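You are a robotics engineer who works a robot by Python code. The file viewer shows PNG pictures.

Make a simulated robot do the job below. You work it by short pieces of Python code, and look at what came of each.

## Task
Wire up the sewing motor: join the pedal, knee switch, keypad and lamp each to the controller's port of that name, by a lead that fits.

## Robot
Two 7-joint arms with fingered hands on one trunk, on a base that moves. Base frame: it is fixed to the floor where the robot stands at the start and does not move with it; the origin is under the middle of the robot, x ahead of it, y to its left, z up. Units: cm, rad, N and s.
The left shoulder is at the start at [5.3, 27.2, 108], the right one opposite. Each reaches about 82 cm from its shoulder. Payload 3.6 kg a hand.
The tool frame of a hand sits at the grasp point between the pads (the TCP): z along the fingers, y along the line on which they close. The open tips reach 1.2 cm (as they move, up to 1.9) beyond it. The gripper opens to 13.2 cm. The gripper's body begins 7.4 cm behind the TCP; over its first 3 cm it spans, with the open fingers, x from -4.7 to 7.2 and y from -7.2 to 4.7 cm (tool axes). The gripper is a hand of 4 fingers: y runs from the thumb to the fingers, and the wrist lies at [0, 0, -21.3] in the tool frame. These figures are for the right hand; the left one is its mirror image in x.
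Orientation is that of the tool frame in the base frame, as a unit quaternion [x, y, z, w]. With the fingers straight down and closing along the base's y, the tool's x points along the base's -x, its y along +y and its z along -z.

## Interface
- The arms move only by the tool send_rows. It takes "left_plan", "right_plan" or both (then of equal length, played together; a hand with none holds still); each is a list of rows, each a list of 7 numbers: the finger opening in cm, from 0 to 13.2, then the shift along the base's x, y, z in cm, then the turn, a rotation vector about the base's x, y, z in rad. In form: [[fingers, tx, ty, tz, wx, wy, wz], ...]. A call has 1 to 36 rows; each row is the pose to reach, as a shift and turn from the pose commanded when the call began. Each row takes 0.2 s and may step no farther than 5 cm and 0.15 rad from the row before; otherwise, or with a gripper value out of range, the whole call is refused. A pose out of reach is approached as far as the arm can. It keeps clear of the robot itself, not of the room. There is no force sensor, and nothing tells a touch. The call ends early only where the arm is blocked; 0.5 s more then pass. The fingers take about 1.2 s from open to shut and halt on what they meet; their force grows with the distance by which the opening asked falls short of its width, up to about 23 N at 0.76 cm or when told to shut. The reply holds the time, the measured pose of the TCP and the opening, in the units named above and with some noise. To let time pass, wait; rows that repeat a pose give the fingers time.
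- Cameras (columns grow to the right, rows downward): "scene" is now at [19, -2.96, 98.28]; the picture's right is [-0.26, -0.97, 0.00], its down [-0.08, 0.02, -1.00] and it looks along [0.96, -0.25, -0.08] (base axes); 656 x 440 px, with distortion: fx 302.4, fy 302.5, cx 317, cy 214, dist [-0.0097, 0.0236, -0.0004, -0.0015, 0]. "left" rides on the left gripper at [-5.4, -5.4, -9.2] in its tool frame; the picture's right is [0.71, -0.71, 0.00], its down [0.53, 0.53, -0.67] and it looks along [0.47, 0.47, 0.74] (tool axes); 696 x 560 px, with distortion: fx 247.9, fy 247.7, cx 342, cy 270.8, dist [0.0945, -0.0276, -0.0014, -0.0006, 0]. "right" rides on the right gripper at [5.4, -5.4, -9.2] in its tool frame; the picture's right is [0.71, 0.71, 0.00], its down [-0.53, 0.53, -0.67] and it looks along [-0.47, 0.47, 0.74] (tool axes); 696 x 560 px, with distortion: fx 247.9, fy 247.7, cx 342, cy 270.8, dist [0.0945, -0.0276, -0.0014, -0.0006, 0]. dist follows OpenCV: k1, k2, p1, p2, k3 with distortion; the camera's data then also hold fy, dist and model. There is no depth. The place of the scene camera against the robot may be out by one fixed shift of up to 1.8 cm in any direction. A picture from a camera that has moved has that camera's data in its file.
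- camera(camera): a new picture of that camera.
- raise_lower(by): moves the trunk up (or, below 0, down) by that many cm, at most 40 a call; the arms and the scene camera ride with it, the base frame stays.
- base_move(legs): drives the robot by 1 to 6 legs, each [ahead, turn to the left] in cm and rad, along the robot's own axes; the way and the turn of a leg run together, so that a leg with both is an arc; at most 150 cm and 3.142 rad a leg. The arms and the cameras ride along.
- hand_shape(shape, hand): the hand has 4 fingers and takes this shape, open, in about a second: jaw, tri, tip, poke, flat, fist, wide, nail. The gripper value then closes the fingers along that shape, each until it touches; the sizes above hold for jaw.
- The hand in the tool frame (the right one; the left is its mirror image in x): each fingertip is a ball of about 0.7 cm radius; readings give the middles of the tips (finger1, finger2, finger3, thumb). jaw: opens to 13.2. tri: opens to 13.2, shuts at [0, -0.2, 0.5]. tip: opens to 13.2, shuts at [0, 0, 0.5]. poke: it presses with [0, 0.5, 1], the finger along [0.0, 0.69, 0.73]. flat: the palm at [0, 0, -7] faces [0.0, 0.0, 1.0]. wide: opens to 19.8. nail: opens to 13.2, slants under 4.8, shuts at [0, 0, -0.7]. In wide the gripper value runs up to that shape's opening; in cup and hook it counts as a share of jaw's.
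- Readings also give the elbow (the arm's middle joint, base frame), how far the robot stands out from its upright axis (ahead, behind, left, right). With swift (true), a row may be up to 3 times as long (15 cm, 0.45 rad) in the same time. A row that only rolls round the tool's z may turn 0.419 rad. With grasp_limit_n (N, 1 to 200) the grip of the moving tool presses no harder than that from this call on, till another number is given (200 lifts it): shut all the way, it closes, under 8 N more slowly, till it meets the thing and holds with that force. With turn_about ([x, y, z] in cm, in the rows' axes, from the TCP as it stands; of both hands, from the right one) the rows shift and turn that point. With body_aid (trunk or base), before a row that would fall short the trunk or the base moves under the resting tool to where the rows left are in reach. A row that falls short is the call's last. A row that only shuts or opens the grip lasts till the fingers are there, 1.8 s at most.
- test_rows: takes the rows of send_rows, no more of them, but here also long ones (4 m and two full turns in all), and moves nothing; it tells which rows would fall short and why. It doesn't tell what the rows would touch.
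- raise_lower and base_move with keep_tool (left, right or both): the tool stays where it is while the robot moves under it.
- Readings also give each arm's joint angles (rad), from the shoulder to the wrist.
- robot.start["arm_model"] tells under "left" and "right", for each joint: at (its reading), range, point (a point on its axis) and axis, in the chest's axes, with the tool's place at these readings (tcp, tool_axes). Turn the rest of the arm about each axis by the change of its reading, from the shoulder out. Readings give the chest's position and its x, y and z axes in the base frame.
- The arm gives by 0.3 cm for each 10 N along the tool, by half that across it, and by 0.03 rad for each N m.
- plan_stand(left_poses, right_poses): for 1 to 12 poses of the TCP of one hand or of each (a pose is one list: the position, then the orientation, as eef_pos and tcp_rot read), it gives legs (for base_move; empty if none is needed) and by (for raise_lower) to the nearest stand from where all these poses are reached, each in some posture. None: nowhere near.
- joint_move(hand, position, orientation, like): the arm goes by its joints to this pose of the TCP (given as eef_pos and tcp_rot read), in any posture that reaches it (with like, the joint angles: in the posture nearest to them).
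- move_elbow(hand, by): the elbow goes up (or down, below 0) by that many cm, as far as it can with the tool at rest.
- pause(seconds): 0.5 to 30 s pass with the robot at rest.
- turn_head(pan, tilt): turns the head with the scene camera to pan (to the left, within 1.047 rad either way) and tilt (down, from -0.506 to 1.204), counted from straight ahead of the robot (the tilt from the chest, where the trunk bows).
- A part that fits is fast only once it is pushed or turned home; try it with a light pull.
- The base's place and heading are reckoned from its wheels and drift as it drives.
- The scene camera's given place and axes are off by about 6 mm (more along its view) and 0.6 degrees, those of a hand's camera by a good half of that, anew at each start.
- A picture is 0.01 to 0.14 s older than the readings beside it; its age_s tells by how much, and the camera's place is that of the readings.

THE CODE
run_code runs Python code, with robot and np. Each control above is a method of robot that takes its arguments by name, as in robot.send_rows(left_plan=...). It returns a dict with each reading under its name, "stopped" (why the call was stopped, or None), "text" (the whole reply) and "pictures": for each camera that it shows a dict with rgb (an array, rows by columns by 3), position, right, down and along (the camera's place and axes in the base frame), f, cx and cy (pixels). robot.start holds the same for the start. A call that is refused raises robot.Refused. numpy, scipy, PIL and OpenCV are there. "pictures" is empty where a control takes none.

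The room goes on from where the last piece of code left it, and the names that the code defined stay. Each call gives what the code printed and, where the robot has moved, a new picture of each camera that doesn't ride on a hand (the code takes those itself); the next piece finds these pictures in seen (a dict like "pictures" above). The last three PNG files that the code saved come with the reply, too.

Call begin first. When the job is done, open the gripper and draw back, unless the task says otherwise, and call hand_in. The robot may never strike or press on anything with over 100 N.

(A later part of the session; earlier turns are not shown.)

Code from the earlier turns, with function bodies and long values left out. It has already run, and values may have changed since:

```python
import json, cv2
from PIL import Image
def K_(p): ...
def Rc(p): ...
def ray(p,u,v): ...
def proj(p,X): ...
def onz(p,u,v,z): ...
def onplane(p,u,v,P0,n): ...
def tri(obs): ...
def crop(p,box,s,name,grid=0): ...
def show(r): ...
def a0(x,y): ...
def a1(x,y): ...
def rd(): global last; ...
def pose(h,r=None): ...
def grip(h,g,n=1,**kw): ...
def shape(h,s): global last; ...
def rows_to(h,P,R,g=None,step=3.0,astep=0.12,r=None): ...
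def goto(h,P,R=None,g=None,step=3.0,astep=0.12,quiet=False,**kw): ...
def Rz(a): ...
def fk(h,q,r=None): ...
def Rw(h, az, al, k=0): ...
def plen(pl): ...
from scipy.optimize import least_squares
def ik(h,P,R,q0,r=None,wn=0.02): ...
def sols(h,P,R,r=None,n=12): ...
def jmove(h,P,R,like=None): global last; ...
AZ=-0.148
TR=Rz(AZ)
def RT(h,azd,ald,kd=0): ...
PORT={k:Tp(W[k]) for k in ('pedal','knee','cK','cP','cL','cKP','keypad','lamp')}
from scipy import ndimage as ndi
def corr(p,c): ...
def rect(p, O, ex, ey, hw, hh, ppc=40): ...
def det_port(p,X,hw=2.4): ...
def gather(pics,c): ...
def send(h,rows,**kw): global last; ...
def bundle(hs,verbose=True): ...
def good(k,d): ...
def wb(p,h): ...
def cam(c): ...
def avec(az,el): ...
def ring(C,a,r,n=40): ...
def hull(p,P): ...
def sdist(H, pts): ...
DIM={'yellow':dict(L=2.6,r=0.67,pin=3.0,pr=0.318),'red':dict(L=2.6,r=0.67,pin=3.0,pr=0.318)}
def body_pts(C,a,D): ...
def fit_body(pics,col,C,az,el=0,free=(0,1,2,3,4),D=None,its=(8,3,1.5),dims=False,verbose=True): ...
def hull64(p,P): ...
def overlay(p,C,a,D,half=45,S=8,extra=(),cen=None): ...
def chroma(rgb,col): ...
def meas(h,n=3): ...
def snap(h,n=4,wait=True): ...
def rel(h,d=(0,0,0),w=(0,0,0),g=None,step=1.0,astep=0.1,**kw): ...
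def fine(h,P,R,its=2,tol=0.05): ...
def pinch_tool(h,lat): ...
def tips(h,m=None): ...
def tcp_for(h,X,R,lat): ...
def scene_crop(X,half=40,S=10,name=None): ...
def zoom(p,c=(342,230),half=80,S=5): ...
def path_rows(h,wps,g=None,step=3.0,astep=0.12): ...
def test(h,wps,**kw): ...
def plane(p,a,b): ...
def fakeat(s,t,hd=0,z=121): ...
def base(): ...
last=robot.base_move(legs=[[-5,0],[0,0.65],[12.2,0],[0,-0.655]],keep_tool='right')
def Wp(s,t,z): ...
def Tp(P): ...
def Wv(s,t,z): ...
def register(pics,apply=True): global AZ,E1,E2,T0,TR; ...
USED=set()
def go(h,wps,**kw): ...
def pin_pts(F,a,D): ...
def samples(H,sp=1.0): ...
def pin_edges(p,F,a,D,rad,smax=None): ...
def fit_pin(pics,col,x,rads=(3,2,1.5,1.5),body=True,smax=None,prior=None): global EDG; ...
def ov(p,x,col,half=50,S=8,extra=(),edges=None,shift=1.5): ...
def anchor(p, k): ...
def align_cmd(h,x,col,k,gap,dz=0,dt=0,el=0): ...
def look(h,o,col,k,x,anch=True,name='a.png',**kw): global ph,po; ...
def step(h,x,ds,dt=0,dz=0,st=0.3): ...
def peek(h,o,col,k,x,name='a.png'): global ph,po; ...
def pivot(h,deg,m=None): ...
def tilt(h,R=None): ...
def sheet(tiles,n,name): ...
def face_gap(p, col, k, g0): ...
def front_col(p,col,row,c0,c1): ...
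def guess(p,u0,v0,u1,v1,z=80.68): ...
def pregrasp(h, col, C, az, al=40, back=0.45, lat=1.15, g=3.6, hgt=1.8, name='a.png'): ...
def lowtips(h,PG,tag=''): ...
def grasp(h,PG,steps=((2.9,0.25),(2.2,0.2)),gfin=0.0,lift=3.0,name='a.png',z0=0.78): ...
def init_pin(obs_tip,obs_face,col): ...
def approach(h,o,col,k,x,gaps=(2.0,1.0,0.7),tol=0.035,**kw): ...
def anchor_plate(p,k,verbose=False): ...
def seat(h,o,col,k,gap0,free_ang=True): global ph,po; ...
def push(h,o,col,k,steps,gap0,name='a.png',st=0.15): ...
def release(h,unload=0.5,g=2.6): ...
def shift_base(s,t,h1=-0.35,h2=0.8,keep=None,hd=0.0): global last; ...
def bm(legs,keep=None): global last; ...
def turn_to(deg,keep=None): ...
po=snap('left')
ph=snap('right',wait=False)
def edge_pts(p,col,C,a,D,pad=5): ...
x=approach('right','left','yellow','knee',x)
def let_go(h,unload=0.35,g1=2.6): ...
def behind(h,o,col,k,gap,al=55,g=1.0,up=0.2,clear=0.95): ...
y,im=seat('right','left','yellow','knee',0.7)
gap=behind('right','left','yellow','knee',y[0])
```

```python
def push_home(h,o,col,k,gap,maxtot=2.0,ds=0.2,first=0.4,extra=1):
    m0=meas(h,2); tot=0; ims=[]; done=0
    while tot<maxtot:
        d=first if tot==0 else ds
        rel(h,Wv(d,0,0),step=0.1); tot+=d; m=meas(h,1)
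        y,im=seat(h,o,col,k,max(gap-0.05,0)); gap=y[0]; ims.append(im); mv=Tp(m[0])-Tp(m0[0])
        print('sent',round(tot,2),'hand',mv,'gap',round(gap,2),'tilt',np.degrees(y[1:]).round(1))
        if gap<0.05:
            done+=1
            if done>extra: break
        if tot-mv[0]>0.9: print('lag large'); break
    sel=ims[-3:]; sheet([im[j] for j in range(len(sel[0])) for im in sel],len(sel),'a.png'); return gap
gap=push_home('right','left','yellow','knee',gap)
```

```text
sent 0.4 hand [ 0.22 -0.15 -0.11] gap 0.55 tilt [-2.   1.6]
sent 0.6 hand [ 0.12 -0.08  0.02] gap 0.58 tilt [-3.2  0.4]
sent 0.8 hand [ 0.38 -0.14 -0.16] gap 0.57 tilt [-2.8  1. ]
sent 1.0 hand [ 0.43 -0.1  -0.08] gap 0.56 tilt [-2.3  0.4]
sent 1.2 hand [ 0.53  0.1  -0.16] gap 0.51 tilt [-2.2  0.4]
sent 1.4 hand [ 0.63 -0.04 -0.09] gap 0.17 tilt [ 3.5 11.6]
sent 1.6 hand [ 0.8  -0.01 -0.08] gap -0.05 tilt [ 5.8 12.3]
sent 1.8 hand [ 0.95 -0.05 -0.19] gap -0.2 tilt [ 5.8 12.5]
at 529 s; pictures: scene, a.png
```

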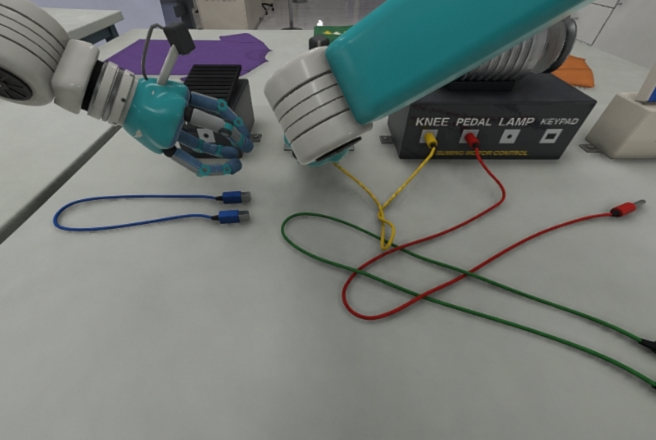

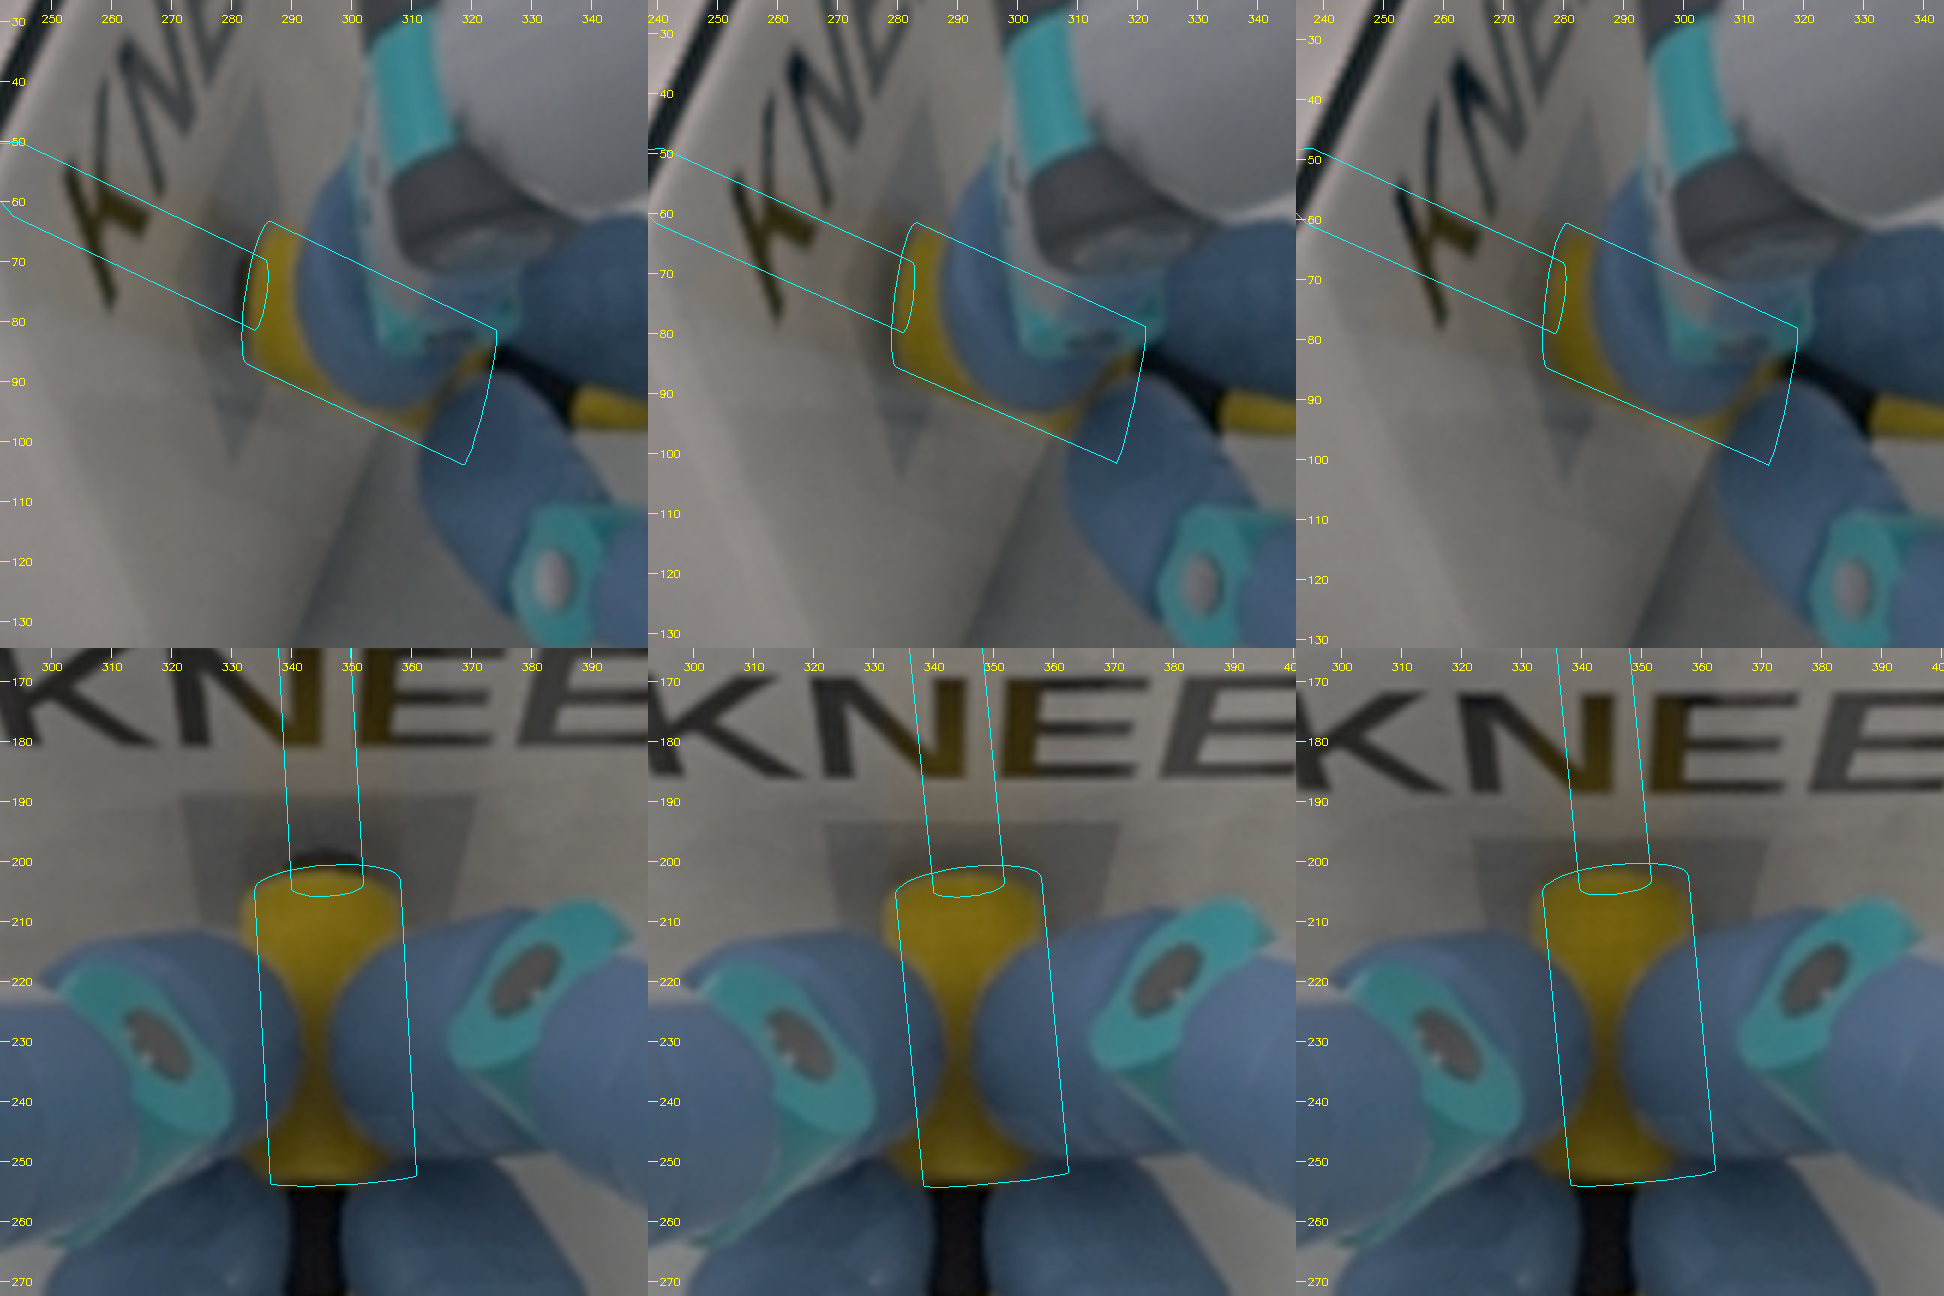

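```python
def seat(h,o,col,k,gap0,w=40):
    global po,ph
    D=DIM[col]; X=Wp(*PORT[k]); ph=anchor_plate(snap(h,2),k); pics=[ph]
    if o: po=anchor_plate(snap(o,2,wait=False),k); pics=[po,ph]
    y=np.array([gap0,0,0.])
    def st(y): a=avec(AZ+y[1],y[2]); return X-a*y[0],a
    for pad in(12,5,2,1.5):
        F,a=st(y); E=[edge_pts(p,col,F-a*D['L']/2,a,D,pad) for p in pics]
        def f(y):
            F,a=st(y); B=body_pts(F-a*D['L']/2,a,D)
            return np.concatenate([sdist(hull64(p,B),e) for p,e in zip(pics,E) if len(e)])
        def ff(y): r=f(y); return np.r_[np.sign(r)*np.sqrt(0.25*np.log1p((r/0.5)**2)),y[1:]*w]
        s=least_squares(ff,y); y=s.x
    F,a=st(y); xx=np.r_[F,AZ+y[1],y[2]]
    return y,[ov(p,xx,col,half=54,S=6,shift=-0.8) for p in pics]
rel('right',Wv(0.12,0,0)); i0=peek('right','left','yellow','knee',x)
rel('right',Wv(-1.2,0,0),step=0.3); rel('right',Wv(-1.2,0,0.3),g=3.4,step=0.4)
y,im=seat('right','left','yellow','knee',0.0); print(y)
sheet(im,2,'a.png'); sheet(i0,2,'b.png')
```

```text
[-0.04 -0.03  0.01]
at 533 s; pictures: scene, a.png, b.png
```

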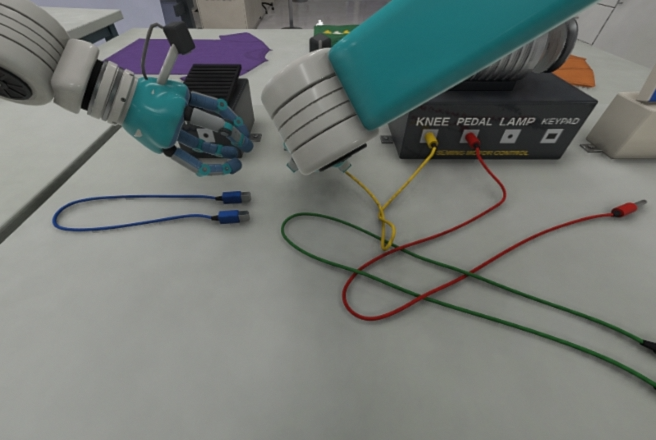

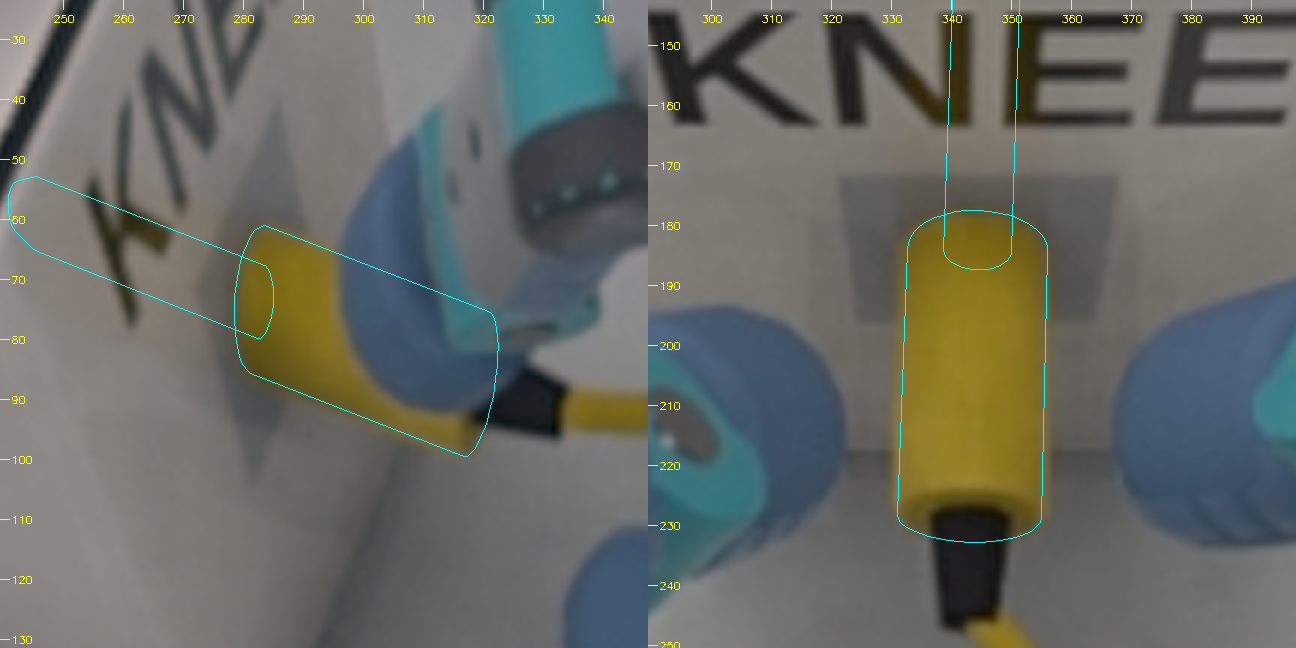

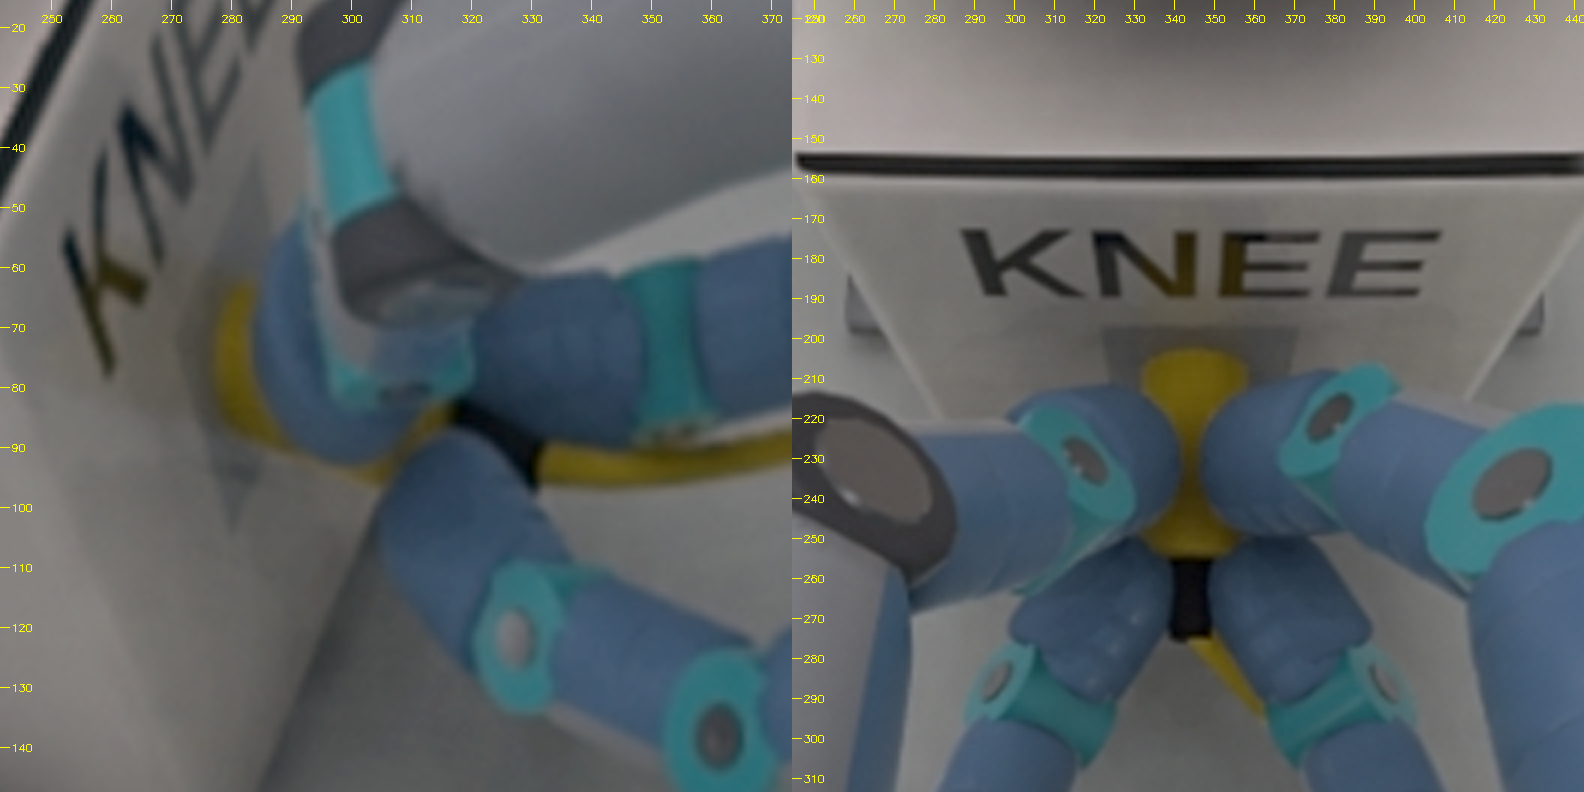

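```python
USED.add('knee')
rel('right',Wv(-1.5,0,5),step=1.0)
go('right',[(Wp(76,0,98),RT('right',0,42)),(Wp(72,-15,100),RT('right',-10,40))],step=2.5)
def rrect(C,a,w,h,rc,roll=0.0):
    u=np.cross(a,[0,0,1.]);u/=np.linalg.norm(u);v=np.cross(u,a)
    u,v=u*np.cos(roll)+v*np.sin(roll),v*np.cos(roll)-u*np.sin(roll)
    P=[]
    for i,(sx,sy) in enumerate(((1,1),(-1,1),(-1,-1),(1,-1))):
        for t in np.linspace(0,np.pi/2,5)+i*np.pi/2: P.append((sx*(w/2-rc)+rc*np.cos(t),sy*(h/2-rc)+rc*np.sin(t)))
    P=np.array(P); return C+np.outer(P[:,0],u)+np.outer(P[:,1],v)
def body_pts(C,a,D):
    if 'box' in D:
        w,h=D['box'];ro=D.get('roll',0);e=0.1
        return np.vstack([rrect(C+a*s*(D['L']/2-d),a,w-2*(e-d),h-2*(e-d),0.06+d,ro) for s in(1,-1) for d in(0,e)])
    return np.vstack([ring(C+a*D['L']/2,a,D['r']),ring(C-a*D['L']/2,a,D['r'])])
DIM['blue']=dict(L=2.7,r=0.78,box=(1.2,1.56),pin=1.5,pr=0.4,round=False)
BP=[]
for s,t,z,az,a_ in((80,25,87,-80,40),(74,25,87,-70,40),(84,19,88,-80,35)):
    go('left',[(Wp(s,t,z),RT('left',az,a_))],g=9,step=2); BP.append(snap('left'))
def fit_box(pics,C,az,D,free=(0,1,3),its=(8,3,1.5)):
    D=dict(D); x=np.r_[C,az,0,D['L'],D['box'],D.get('roll',0)].astype(float); free=list(free)
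    def DD(z): return dict(D,L=z[5],box=tuple(z[6:8]),roll=z[8])
    for pad in its:
        E=[edge_pts(p,'blue',x[:3],avec(x[3],x[4]),DD(x),pad) for p in pics]
        def f(y):
            z=x.copy(); z[free]=y; B=body_pts(z[:3],avec(z[3],z[4]),DD(z))
            return np.concatenate([sdist(hull64(p,B),e) for p,e in zip(pics,E) if len(e)])
        s=least_squares(f,x[free],loss='soft_l1',f_scale=0.4); x[free]=s.x
    print('box',np.round(Tp(x[:3]),3).tolist(),'az',round(np.degrees(x[3]-AZ),2),'el',round(np.degrees(x[4]),2),'L,w,h,roll',np.round(x[5:],3).tolist(),'rms',round(s.fun.std(),2),[len(e) for e in E]); return x
b1=fit_box(BP,Wp(81.7,23.3,80.8),AZ-np.radians(84),DIM['blue'],free=(0,1,2,3,5,6,7))
b2=fit_box(BP,Wp(77.8,23,80.8),AZ-np.radians(84),DIM['blue'],free=(0,1,2,3,5,6,7))
sheet([overlay(p,b[:3],avec(*b[3:5]),dict(DIM['blue'],L=b[5],box=b[6:8]),half=40,S=8) for b in(b1,b2) for p in BP],3,'a.png')
```

```text
right at [ 72.03 -15.03 100.04] err 0.05 0.001 q [0.424, 0.695, -0.407, 2.512, 0.367, -2.005, -2.904]
left at [79.91 25.05 86.96] err 0.11 0.007 q [1.768, 0.628, -2.501, 1.588, -2.264, -0.393, -0.038]
left at [73.95 24.93 86.95] err 0.1 0.006 q [1.459, 0.958, -2.011, 1.939, -2.208, 0.159, -0.304]
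left at [84.11 19.02 87.97] err 0.12 0.005 q [1.834, 0.377, -2.562, 1.356, -2.361, -0.461, 0.312]
box [81.275, 24.248, 80.875] az -84.09 el 0.0 L,w,h,roll [2.595, 1.095, 1.141, 0.0] rms 0.62 [186, 184, 149]
box [77.447, 23.322, 80.382] az -82.38 el 0.0 L,w,h,roll [3.539, 0.481, 4.586, 0.0] rms 0.64 [97, 163, 104]
at 544 s; pictures: scene, a.png
```

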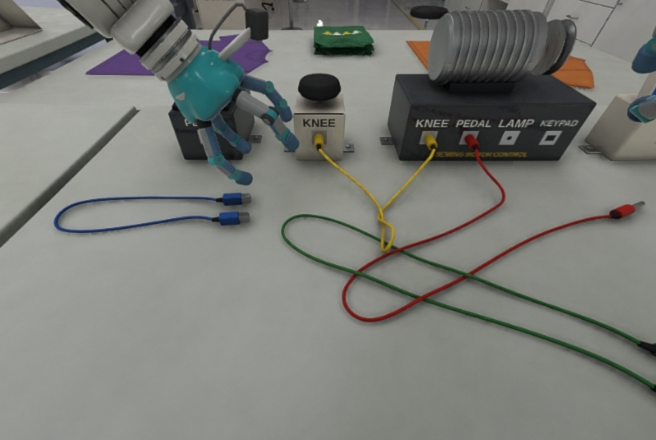

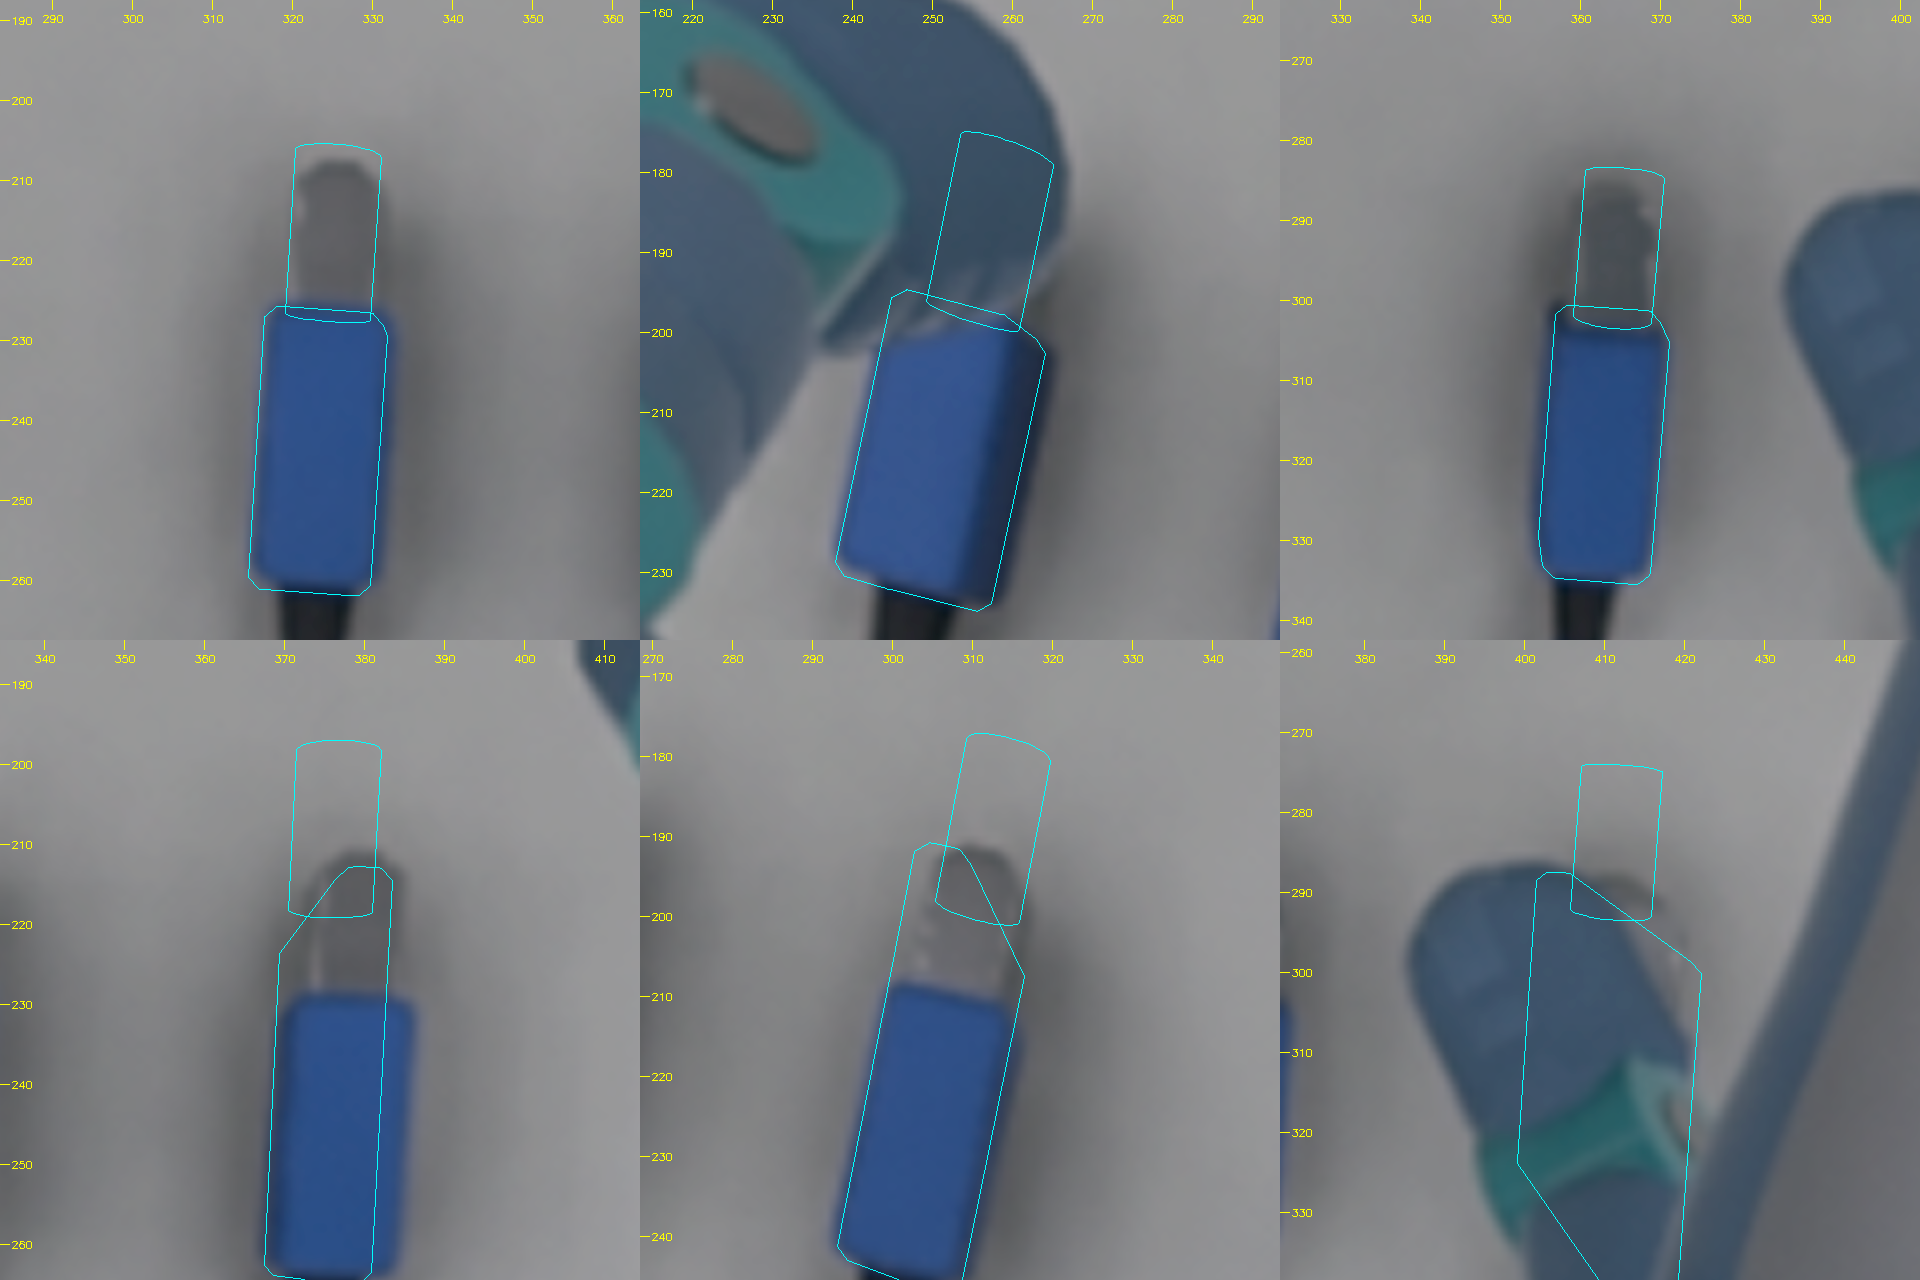

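```python
def edge_pts(p,col,C,a,D,pad=5):
    H=hull(p,body_pts(C,a,D)); x0,y0=np.maximum(H.min(0)-12,0).astype(int); x1,y1=(H.max(0)+12).astype(int)
    sub=p['rgb'][y0:y1,x0:x1]
    if sub.shape[0]<10 or sub.shape[1]<10: return np.zeros((0,2))
    S=4; big=cv2.resize(sub,None,fx=S,fy=S,interpolation=cv2.INTER_CUBIC); ch=chroma(big,col); f=big.astype(np.float32)
    top=np.percentile(ch,99.5)
    if top<(40 if col=='blue' else 25): return np.zeros((0,2))
    mx=np.percentile(ch[ch>(0.75 if col=='blue' else 0.5)*top],70); th=0.47*mx
    if col=='blue':
        th=0.5*mx; sat=(f[...,2]-f[...,1])/(f[...,2]+8); fing=((f[...,2]-f[...,0])>16)&(sat<0.31)
        occ=cv2.morphologyEx(fing.astype(np.uint8),cv2.MORPH_OPEN,np.ones((13,13),np.uint8))>0; m=((ch>th)&~occ).astype(np.uint8)
    else:
        m=(ch>th).astype(np.uint8); occ=((f[...,2]-f[...,0])>18)&(ch<0.2*mx)
    cs,_=cv2.findContours(m,cv2.RETR_EXTERNAL,cv2.CHAIN_APPROX_NONE)
    if not cs: return np.zeros((0,2))
    occ=ndi.binary_dilation(occ,iterations=9)
    P=np.vstack([c[:,0,:] for c in cs]); P=P[~occ[P[:,1],P[:,0]]]
    P=P[(P[:,0]>1)&(P[:,1]>1)&(P[:,0]<m.shape[1]-2)&(P[:,1]<m.shape[0]-2)]
    P=(P+.5)/S-.5+[x0,y0]; P=P[np.abs(sdist(H,P))<pad]
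    return P[::2]
print(last['right_elbow'])
go('left',[(Wp(74,22,88),RT('left',-70,40)),(Wp(66,26,85.5),RT('left',-55,40))],g=5,step=2); BP.append(snap('left'))
b1=fit_box(BP,Wp(81.3,24.25,80.8),AZ-np.radians(84),DIM['blue'],free=(0,1,2,3,5,6,7),its=(4,2,1.5))
b2=fit_box(BP,Wp(77.4,23.9,80.8),AZ-np.radians(84),DIM['blue'],free=(0,1,2,3,5,6,7),its=(4,2,1.5))
sheet([overlay(p,b[:3],avec(*b[3:5]),dict(DIM['blue'],L=b[5],box=b[6:8]),half=40,S=8,cen=b[:3]) for b in(b1,b2) for p in (BP[0],BP[1],BP[3])],3,'a.png')
```

```text
[42.75, -41.43, 99.46]
left at [65.88 25.88 85.56] err 0.18 0.009 q [0.894, 1.08, -1.525, 2.295, -2.735, 0.716, 0.051]
box [81.278, 24.211, 80.799] az -84.16 el 0.0 L,w,h,roll [2.572, 1.098, 1.453, 0.0] rms 0.57 [191, 156, 154, 265]
box [77.292, 23.753, 80.841] az -83.46 el 0.0 L,w,h,roll [2.552, 1.128, 1.444, 0.0] rms 0.55 [190, 195, 0, 241]
at 548 s; pictures: scene, a.png
```

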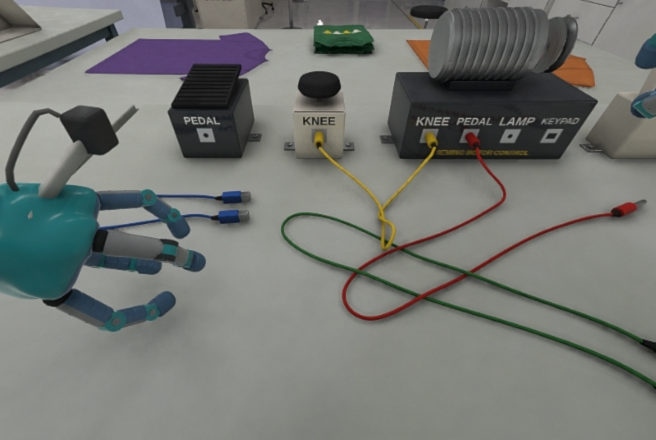

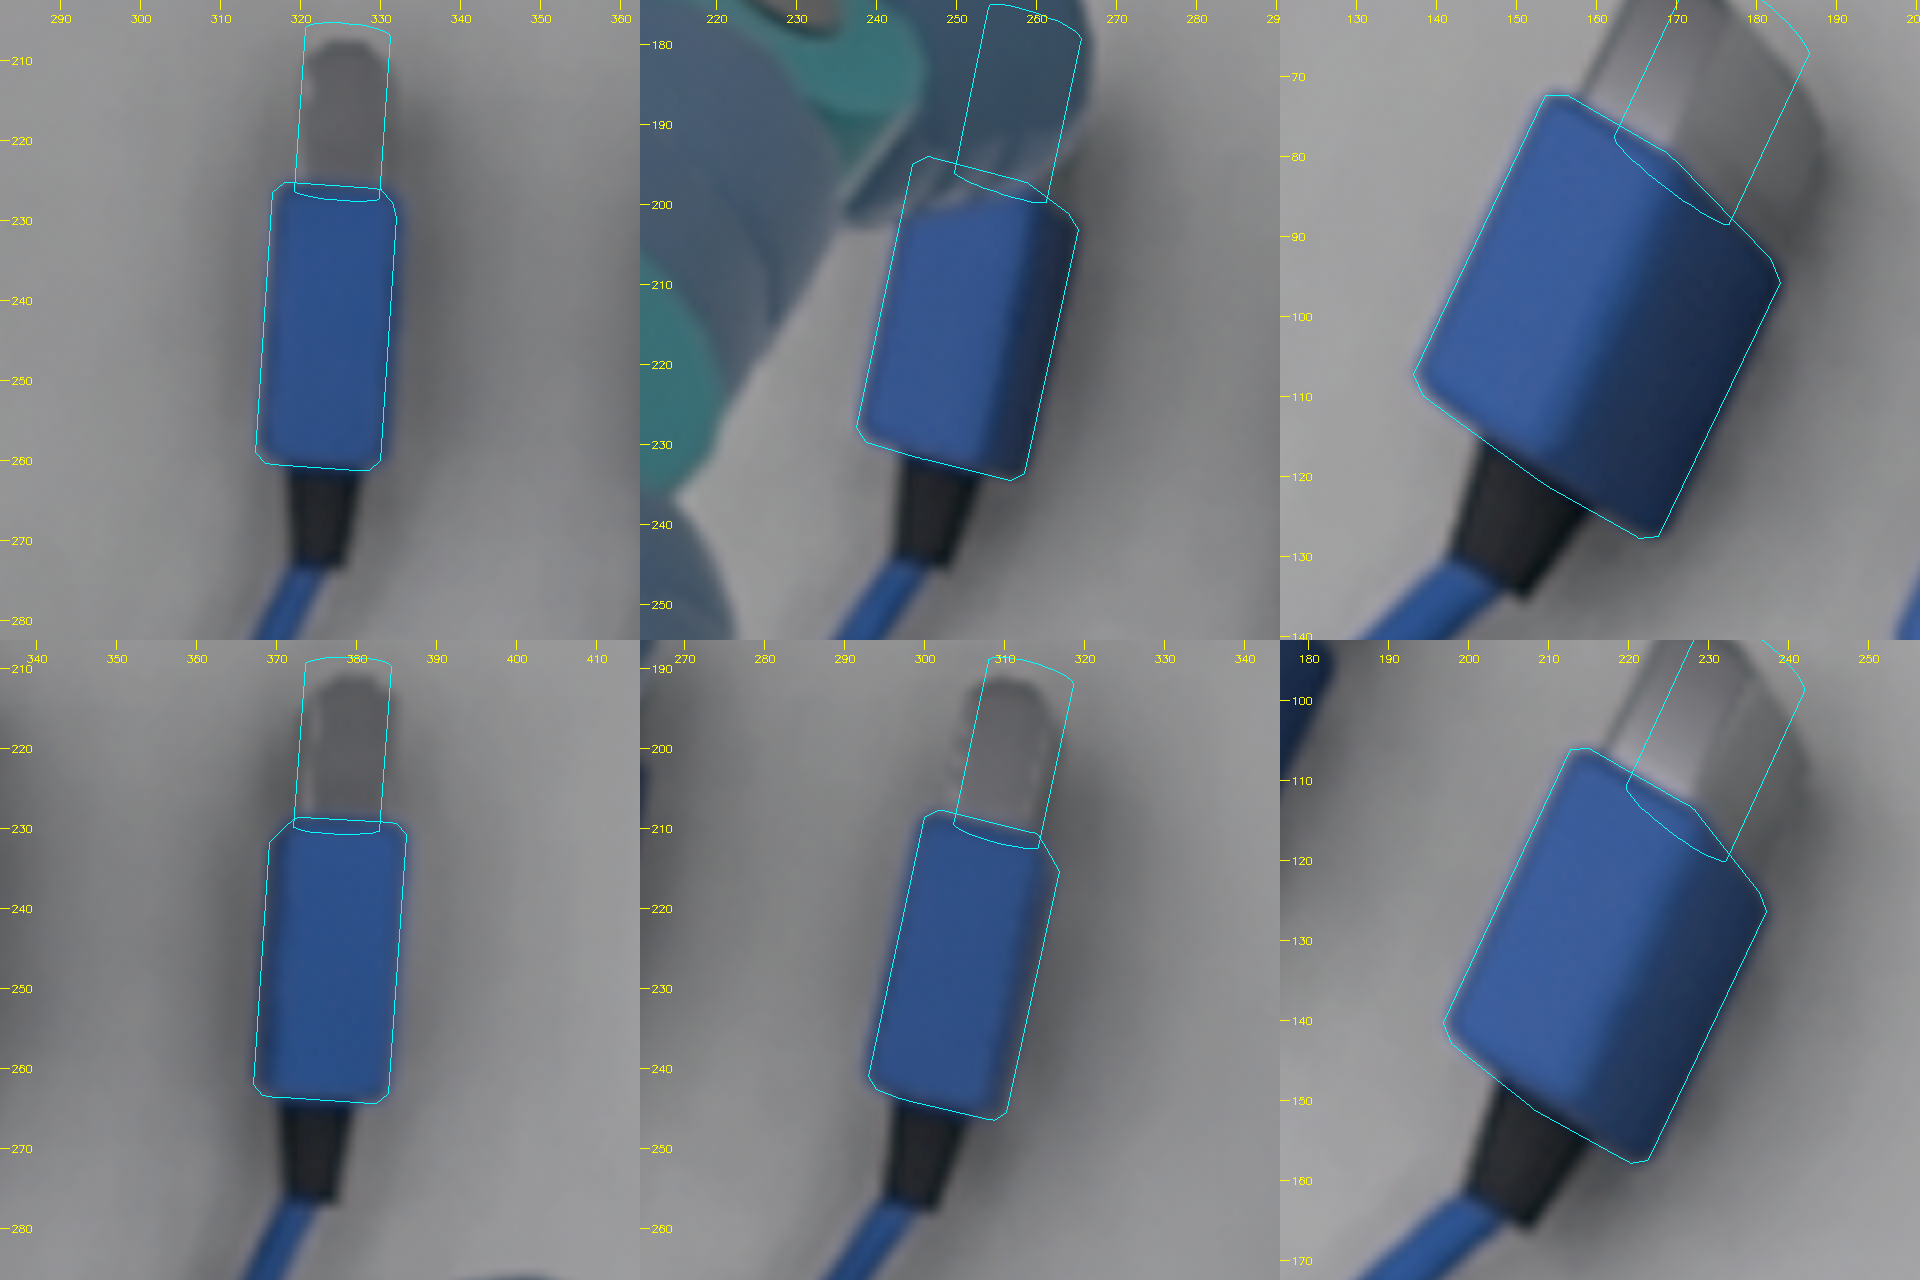

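```python
DIM['blue'].update(L=2.6,box=(1.1,1.5),r=0.75,pin=1.35)
def fit_body(pics,col,C,az,el=0,free=(0,1,2,3,4),D=None,its=(8,3,1.5),dims=False,verbose=True):
    D=dict(D or DIM[col]); x=np.r_[C,az,el,D['L'],D['r']].astype(float); free=list(free)+([5,6] if dims else [])
    for pad in its:
        D['L'],D['r']=x[5:7]
        E=[edge_pts(p,col,x[:3],avec(x[3],x[4]),D,pad) for p in pics]
        def f(y):
            z=x.copy(); z[free]=y; B=body_pts(z[:3],avec(z[3],z[4]),dict(D,L=z[5],r=z[6]))
            return np.concatenate([sdist(hull64(p,B),e) for p,e in zip(pics,E) if len(e)])
        s=least_squares(f,x[free],loss='soft_l1',f_scale=0.4); x[free]=s.x
    if verbose: print('fit',np.round(Tp(x[:3]),3).tolist(),'az',round(np.degrees(x[3]-AZ),2),'el',round(np.degrees(x[4]),2),'L,r',np.round(x[5:],3).tolist(),'rms',round(np.sqrt((s.fun**2).mean()),2),[len(e) for e in E])
    return x
go('left',[(Wp(70,25,90),RT('left',-70,40))],step=2)
PG=pregrasp('left','blue',b2[:3],b2[3],al=42,back=0.85,lat=1.05,g=3.4)
```

```text
left at [70.02 25.04 90.05] err 0.07 0.005 q [1.264, 1.11, -1.717, 2.149, -2.161, 0.405, -0.44]
left at [77.37 23.89 83.96] err 0.3 0.004 q [1.11, 0.883, -1.552, 1.606, -1.168, 0.499, -1.728]
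fine left residual [0.03 0.05 0.06] [-0.001, 0.003, 0.001]
fit [77.253, 23.738, 80.78] az -83.48 el 0.0 L,r [2.6, 0.75] rms 0.65 [234]
fine left residual [-0.    0.04  0.05] [-0.001, 0.003, 0.001]
fit [77.255, 23.741, 80.78] az -83.59 el 0.0 L,r [2.6, 0.75] rms 0.62 [233]
low tips: along -0.84 lateral 0.07 z [2.05 2.09] q [1.103, 0.873, -1.555, 1.599, -1.175, 0.492, -1.728]
at 558 s; pictures: scene, a.png
```

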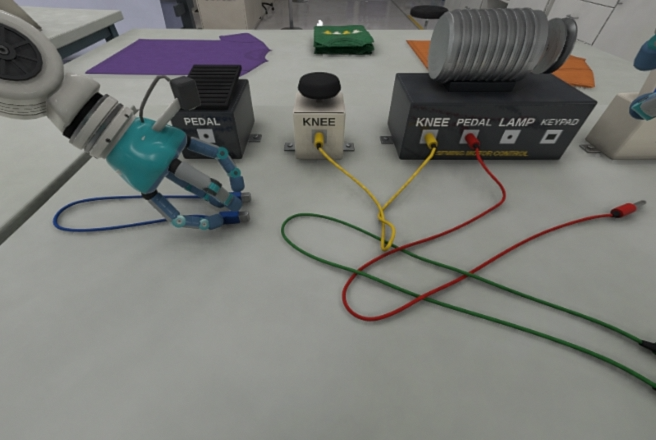

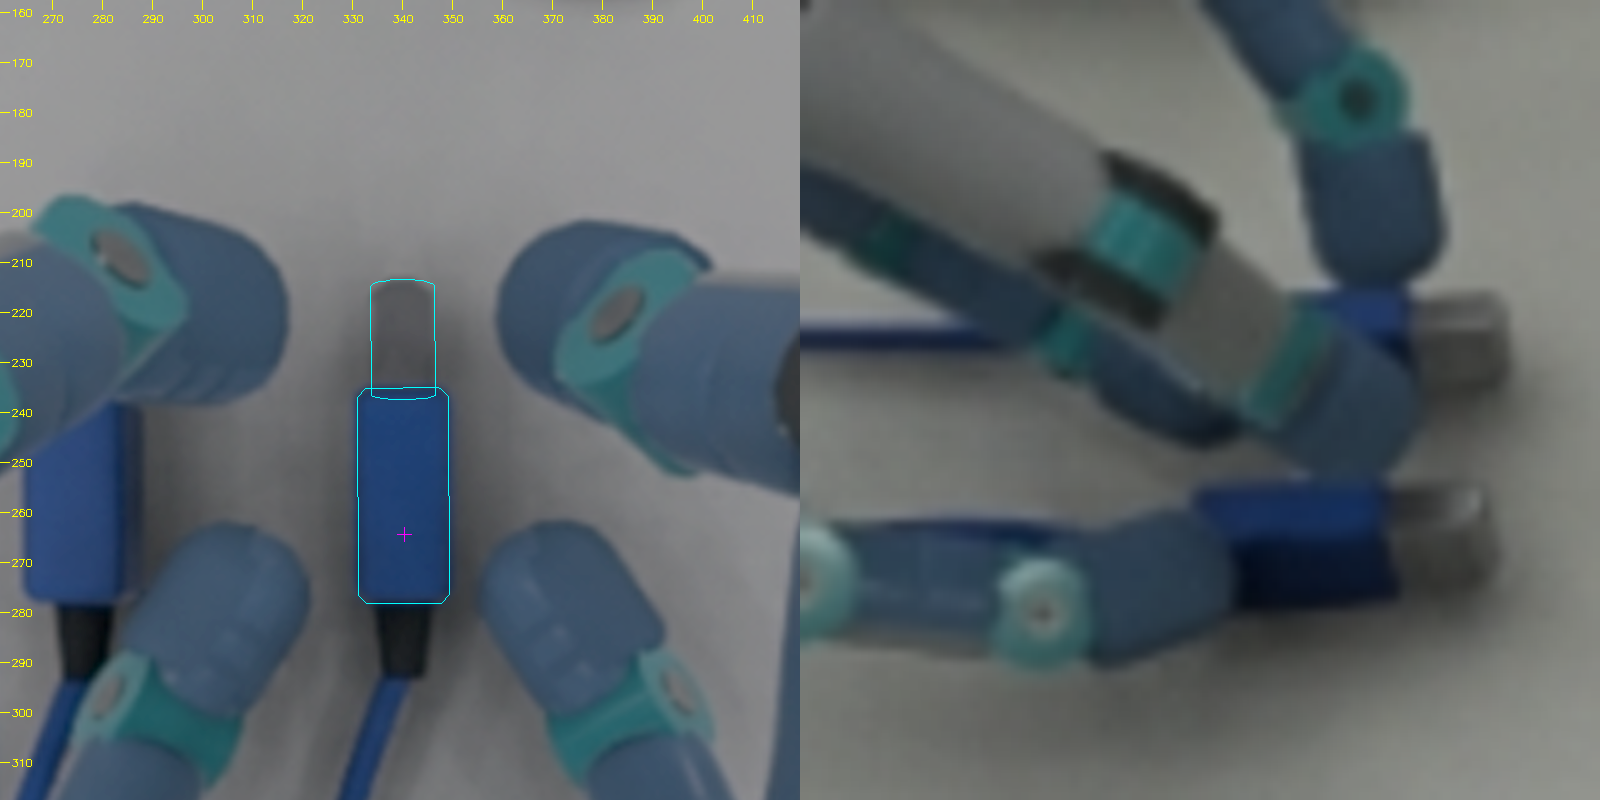

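```python
grasp('left',PG,steps=((2.7,0.2),(2.1,0.12),(1.3,0.05)),gfin=0.6,z0=0.85)
```

```text
down low tips: along -0.96 lateral 0.16 z [0.87 0.92] half span 1.67 gap 3.53 [-2.4   0.01  0.54 -0.06  2.4   0.53  2.26  0.01  0.5   0.04 -2.41  0.5 ]
2.7 low tips: along -0.73 lateral 0.12 z [0.79 0.68] half span 1.48 gap 2.79 [-1.93  0.08  0.54  0.    2.04  0.55  2.19  0.05  0.56  0.   -1.99  0.49]
2.1 low tips: along -0.56 lateral -0.05 z [1.01 0.96] half span 1.24 gap 2.15 [-1.53  0.04  0.45 -0.01  1.73  0.48  1.81  0.03  0.46 -0.03 -1.61  0.42]
1.3 low tips: along -0.41 lateral -0.12 z [1.27 1.1 ] half span 1.04 gap 1.78 [-0.61 -0.08  0.04 -0.01  1.33  0.42  1.59  0.    0.46  0.06 -0.7  -0.05]
shut low tips: along -0.39 lateral -0.12 z [1.26 1.21] half span 1.03 gap 1.85 [-0.61 -0.08  0.04 -0.01  1.33  0.42  1.51 -0.07  0.4  -0.03 -0.5  -0.12]
lifted low tips: along -0.32 lateral -0.12 z [4.22 4.06] half span 1.03 gap 1.85 [-0.61 -0.08  0.04 -0.01  1.33  0.42  1.51 -0.06  0.54 -0.03 -0.5  -0.12]
at 581 s; pictures: scene, a.png
```

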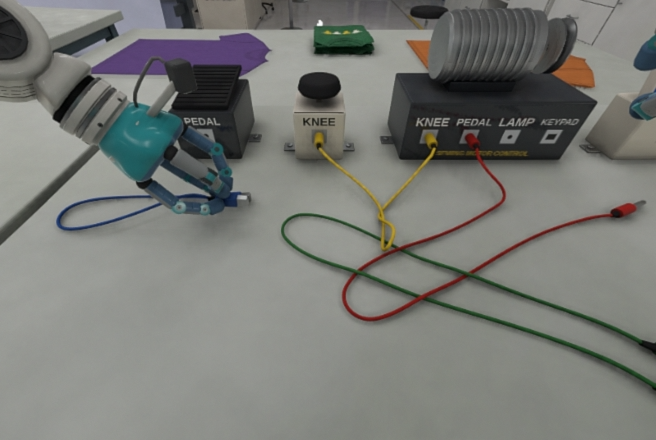

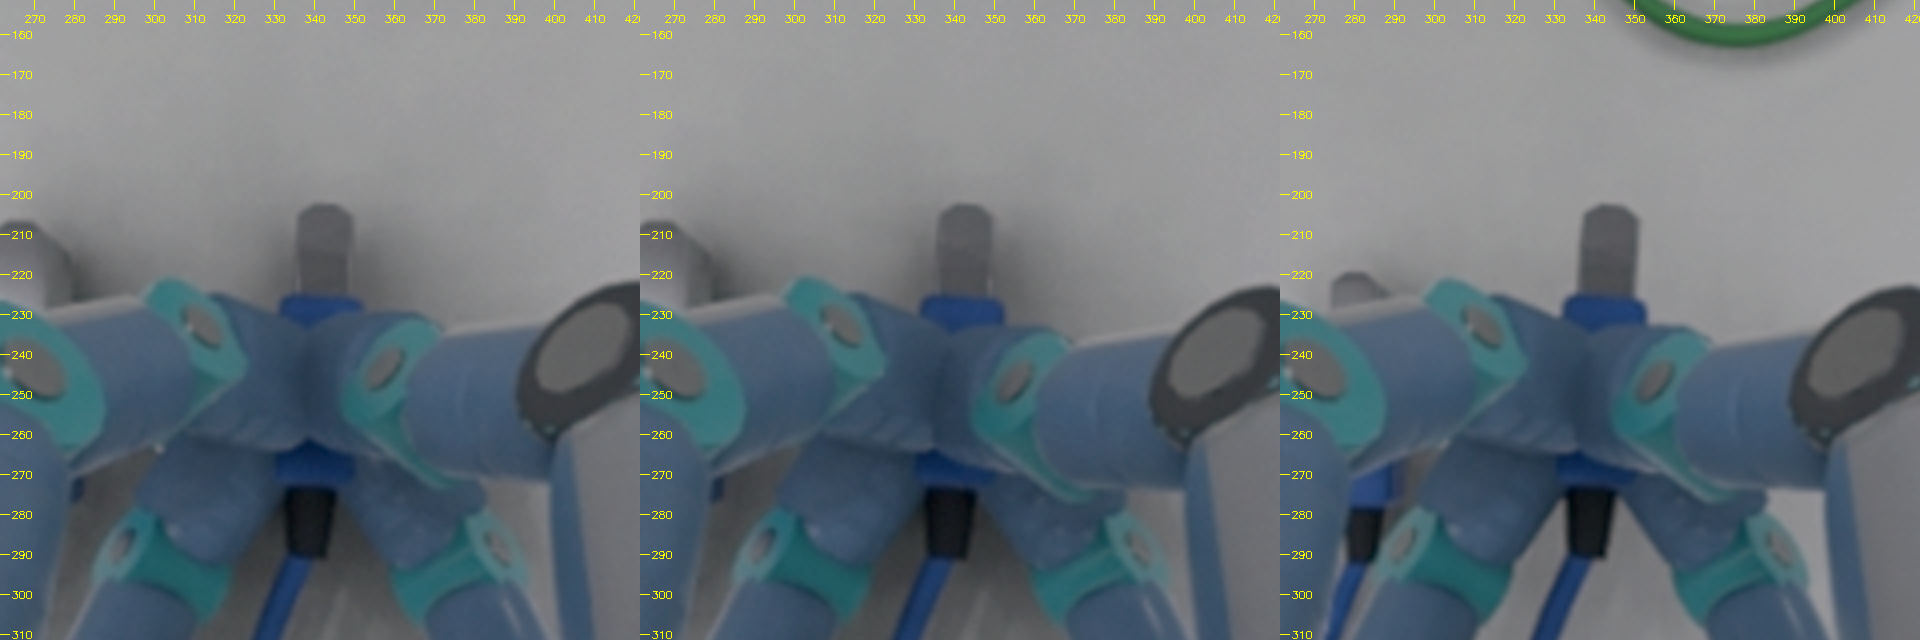

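```python
wps=[(Wp(76,26,100),RT('left',-70,42)),(Wp(74,24,118),RT('left',-30,42))]
test('left',wps,step=2)
go('left',wps,step=1.5)
last=robot.raise_lower(by=17); print(last['stopped'],Tp(last['left_eef_pos']),last['left_joint angles'],last['left_fingertips'])
robot.turn_head(pan=0.15,tilt=0.5); rd()
Image.fromarray(zoom(snap('left',1),(342,232),80,4)).save('a.png')
```

```text
18 rows: every row is in reach
left fingertips at the last pose, as now bent (base frame): [[77.6, 11.7, 118.3], [77.3, 12.5, 117.1], [76.0, 11.0, 116.9], [77.0, 11.1, 118.3]]
left at [ 74.22  24.01 118.1 ] err 0.25 0.009 q [2.026, 1.218, -1.569, 2.314, -1.77, 0.951, 0.394]
None [ 74.23  24.1  134.9 ] [1.506, 1.096, -0.951, 2.292, -1.833, 1.34, 0.278] [[-0.6, 0.03, -0.07], [-0.02, 1.17, 0.41], [1.51, -0.06, 0.54], [-0.03, -0.5, -0.12]]
at 594 s; pictures: scene, a.png
```

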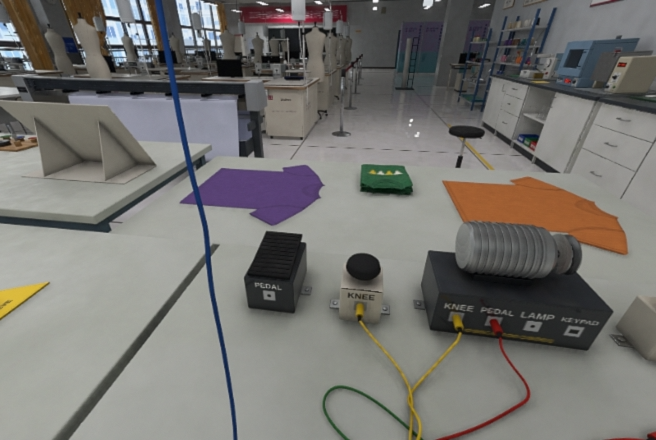

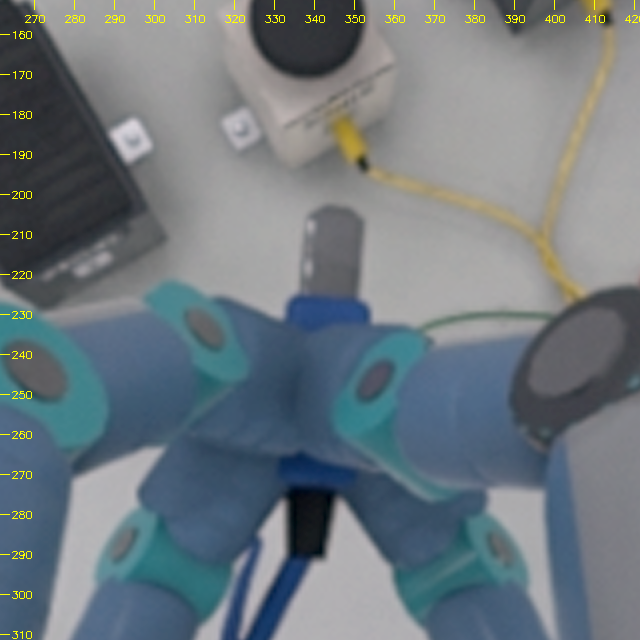

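```python
robot.turn_head(pan=0.25,tilt=0.9); rd()
A=cam('scene'); crop(A,(160,100,520,440),4,'a.png',20)
p=np.array(last['left_eef_pos'])
for z in (80,85,90,95): print(z,proj(A,[p[0]-2.5,p[1]+2,z]))
```

```text
80 [287.02 252.28]
85 [284.42 234.86]
90 [281.32 214.13]
95 [277.58 189.06]
at 600 s; pictures: scene, a.png
```

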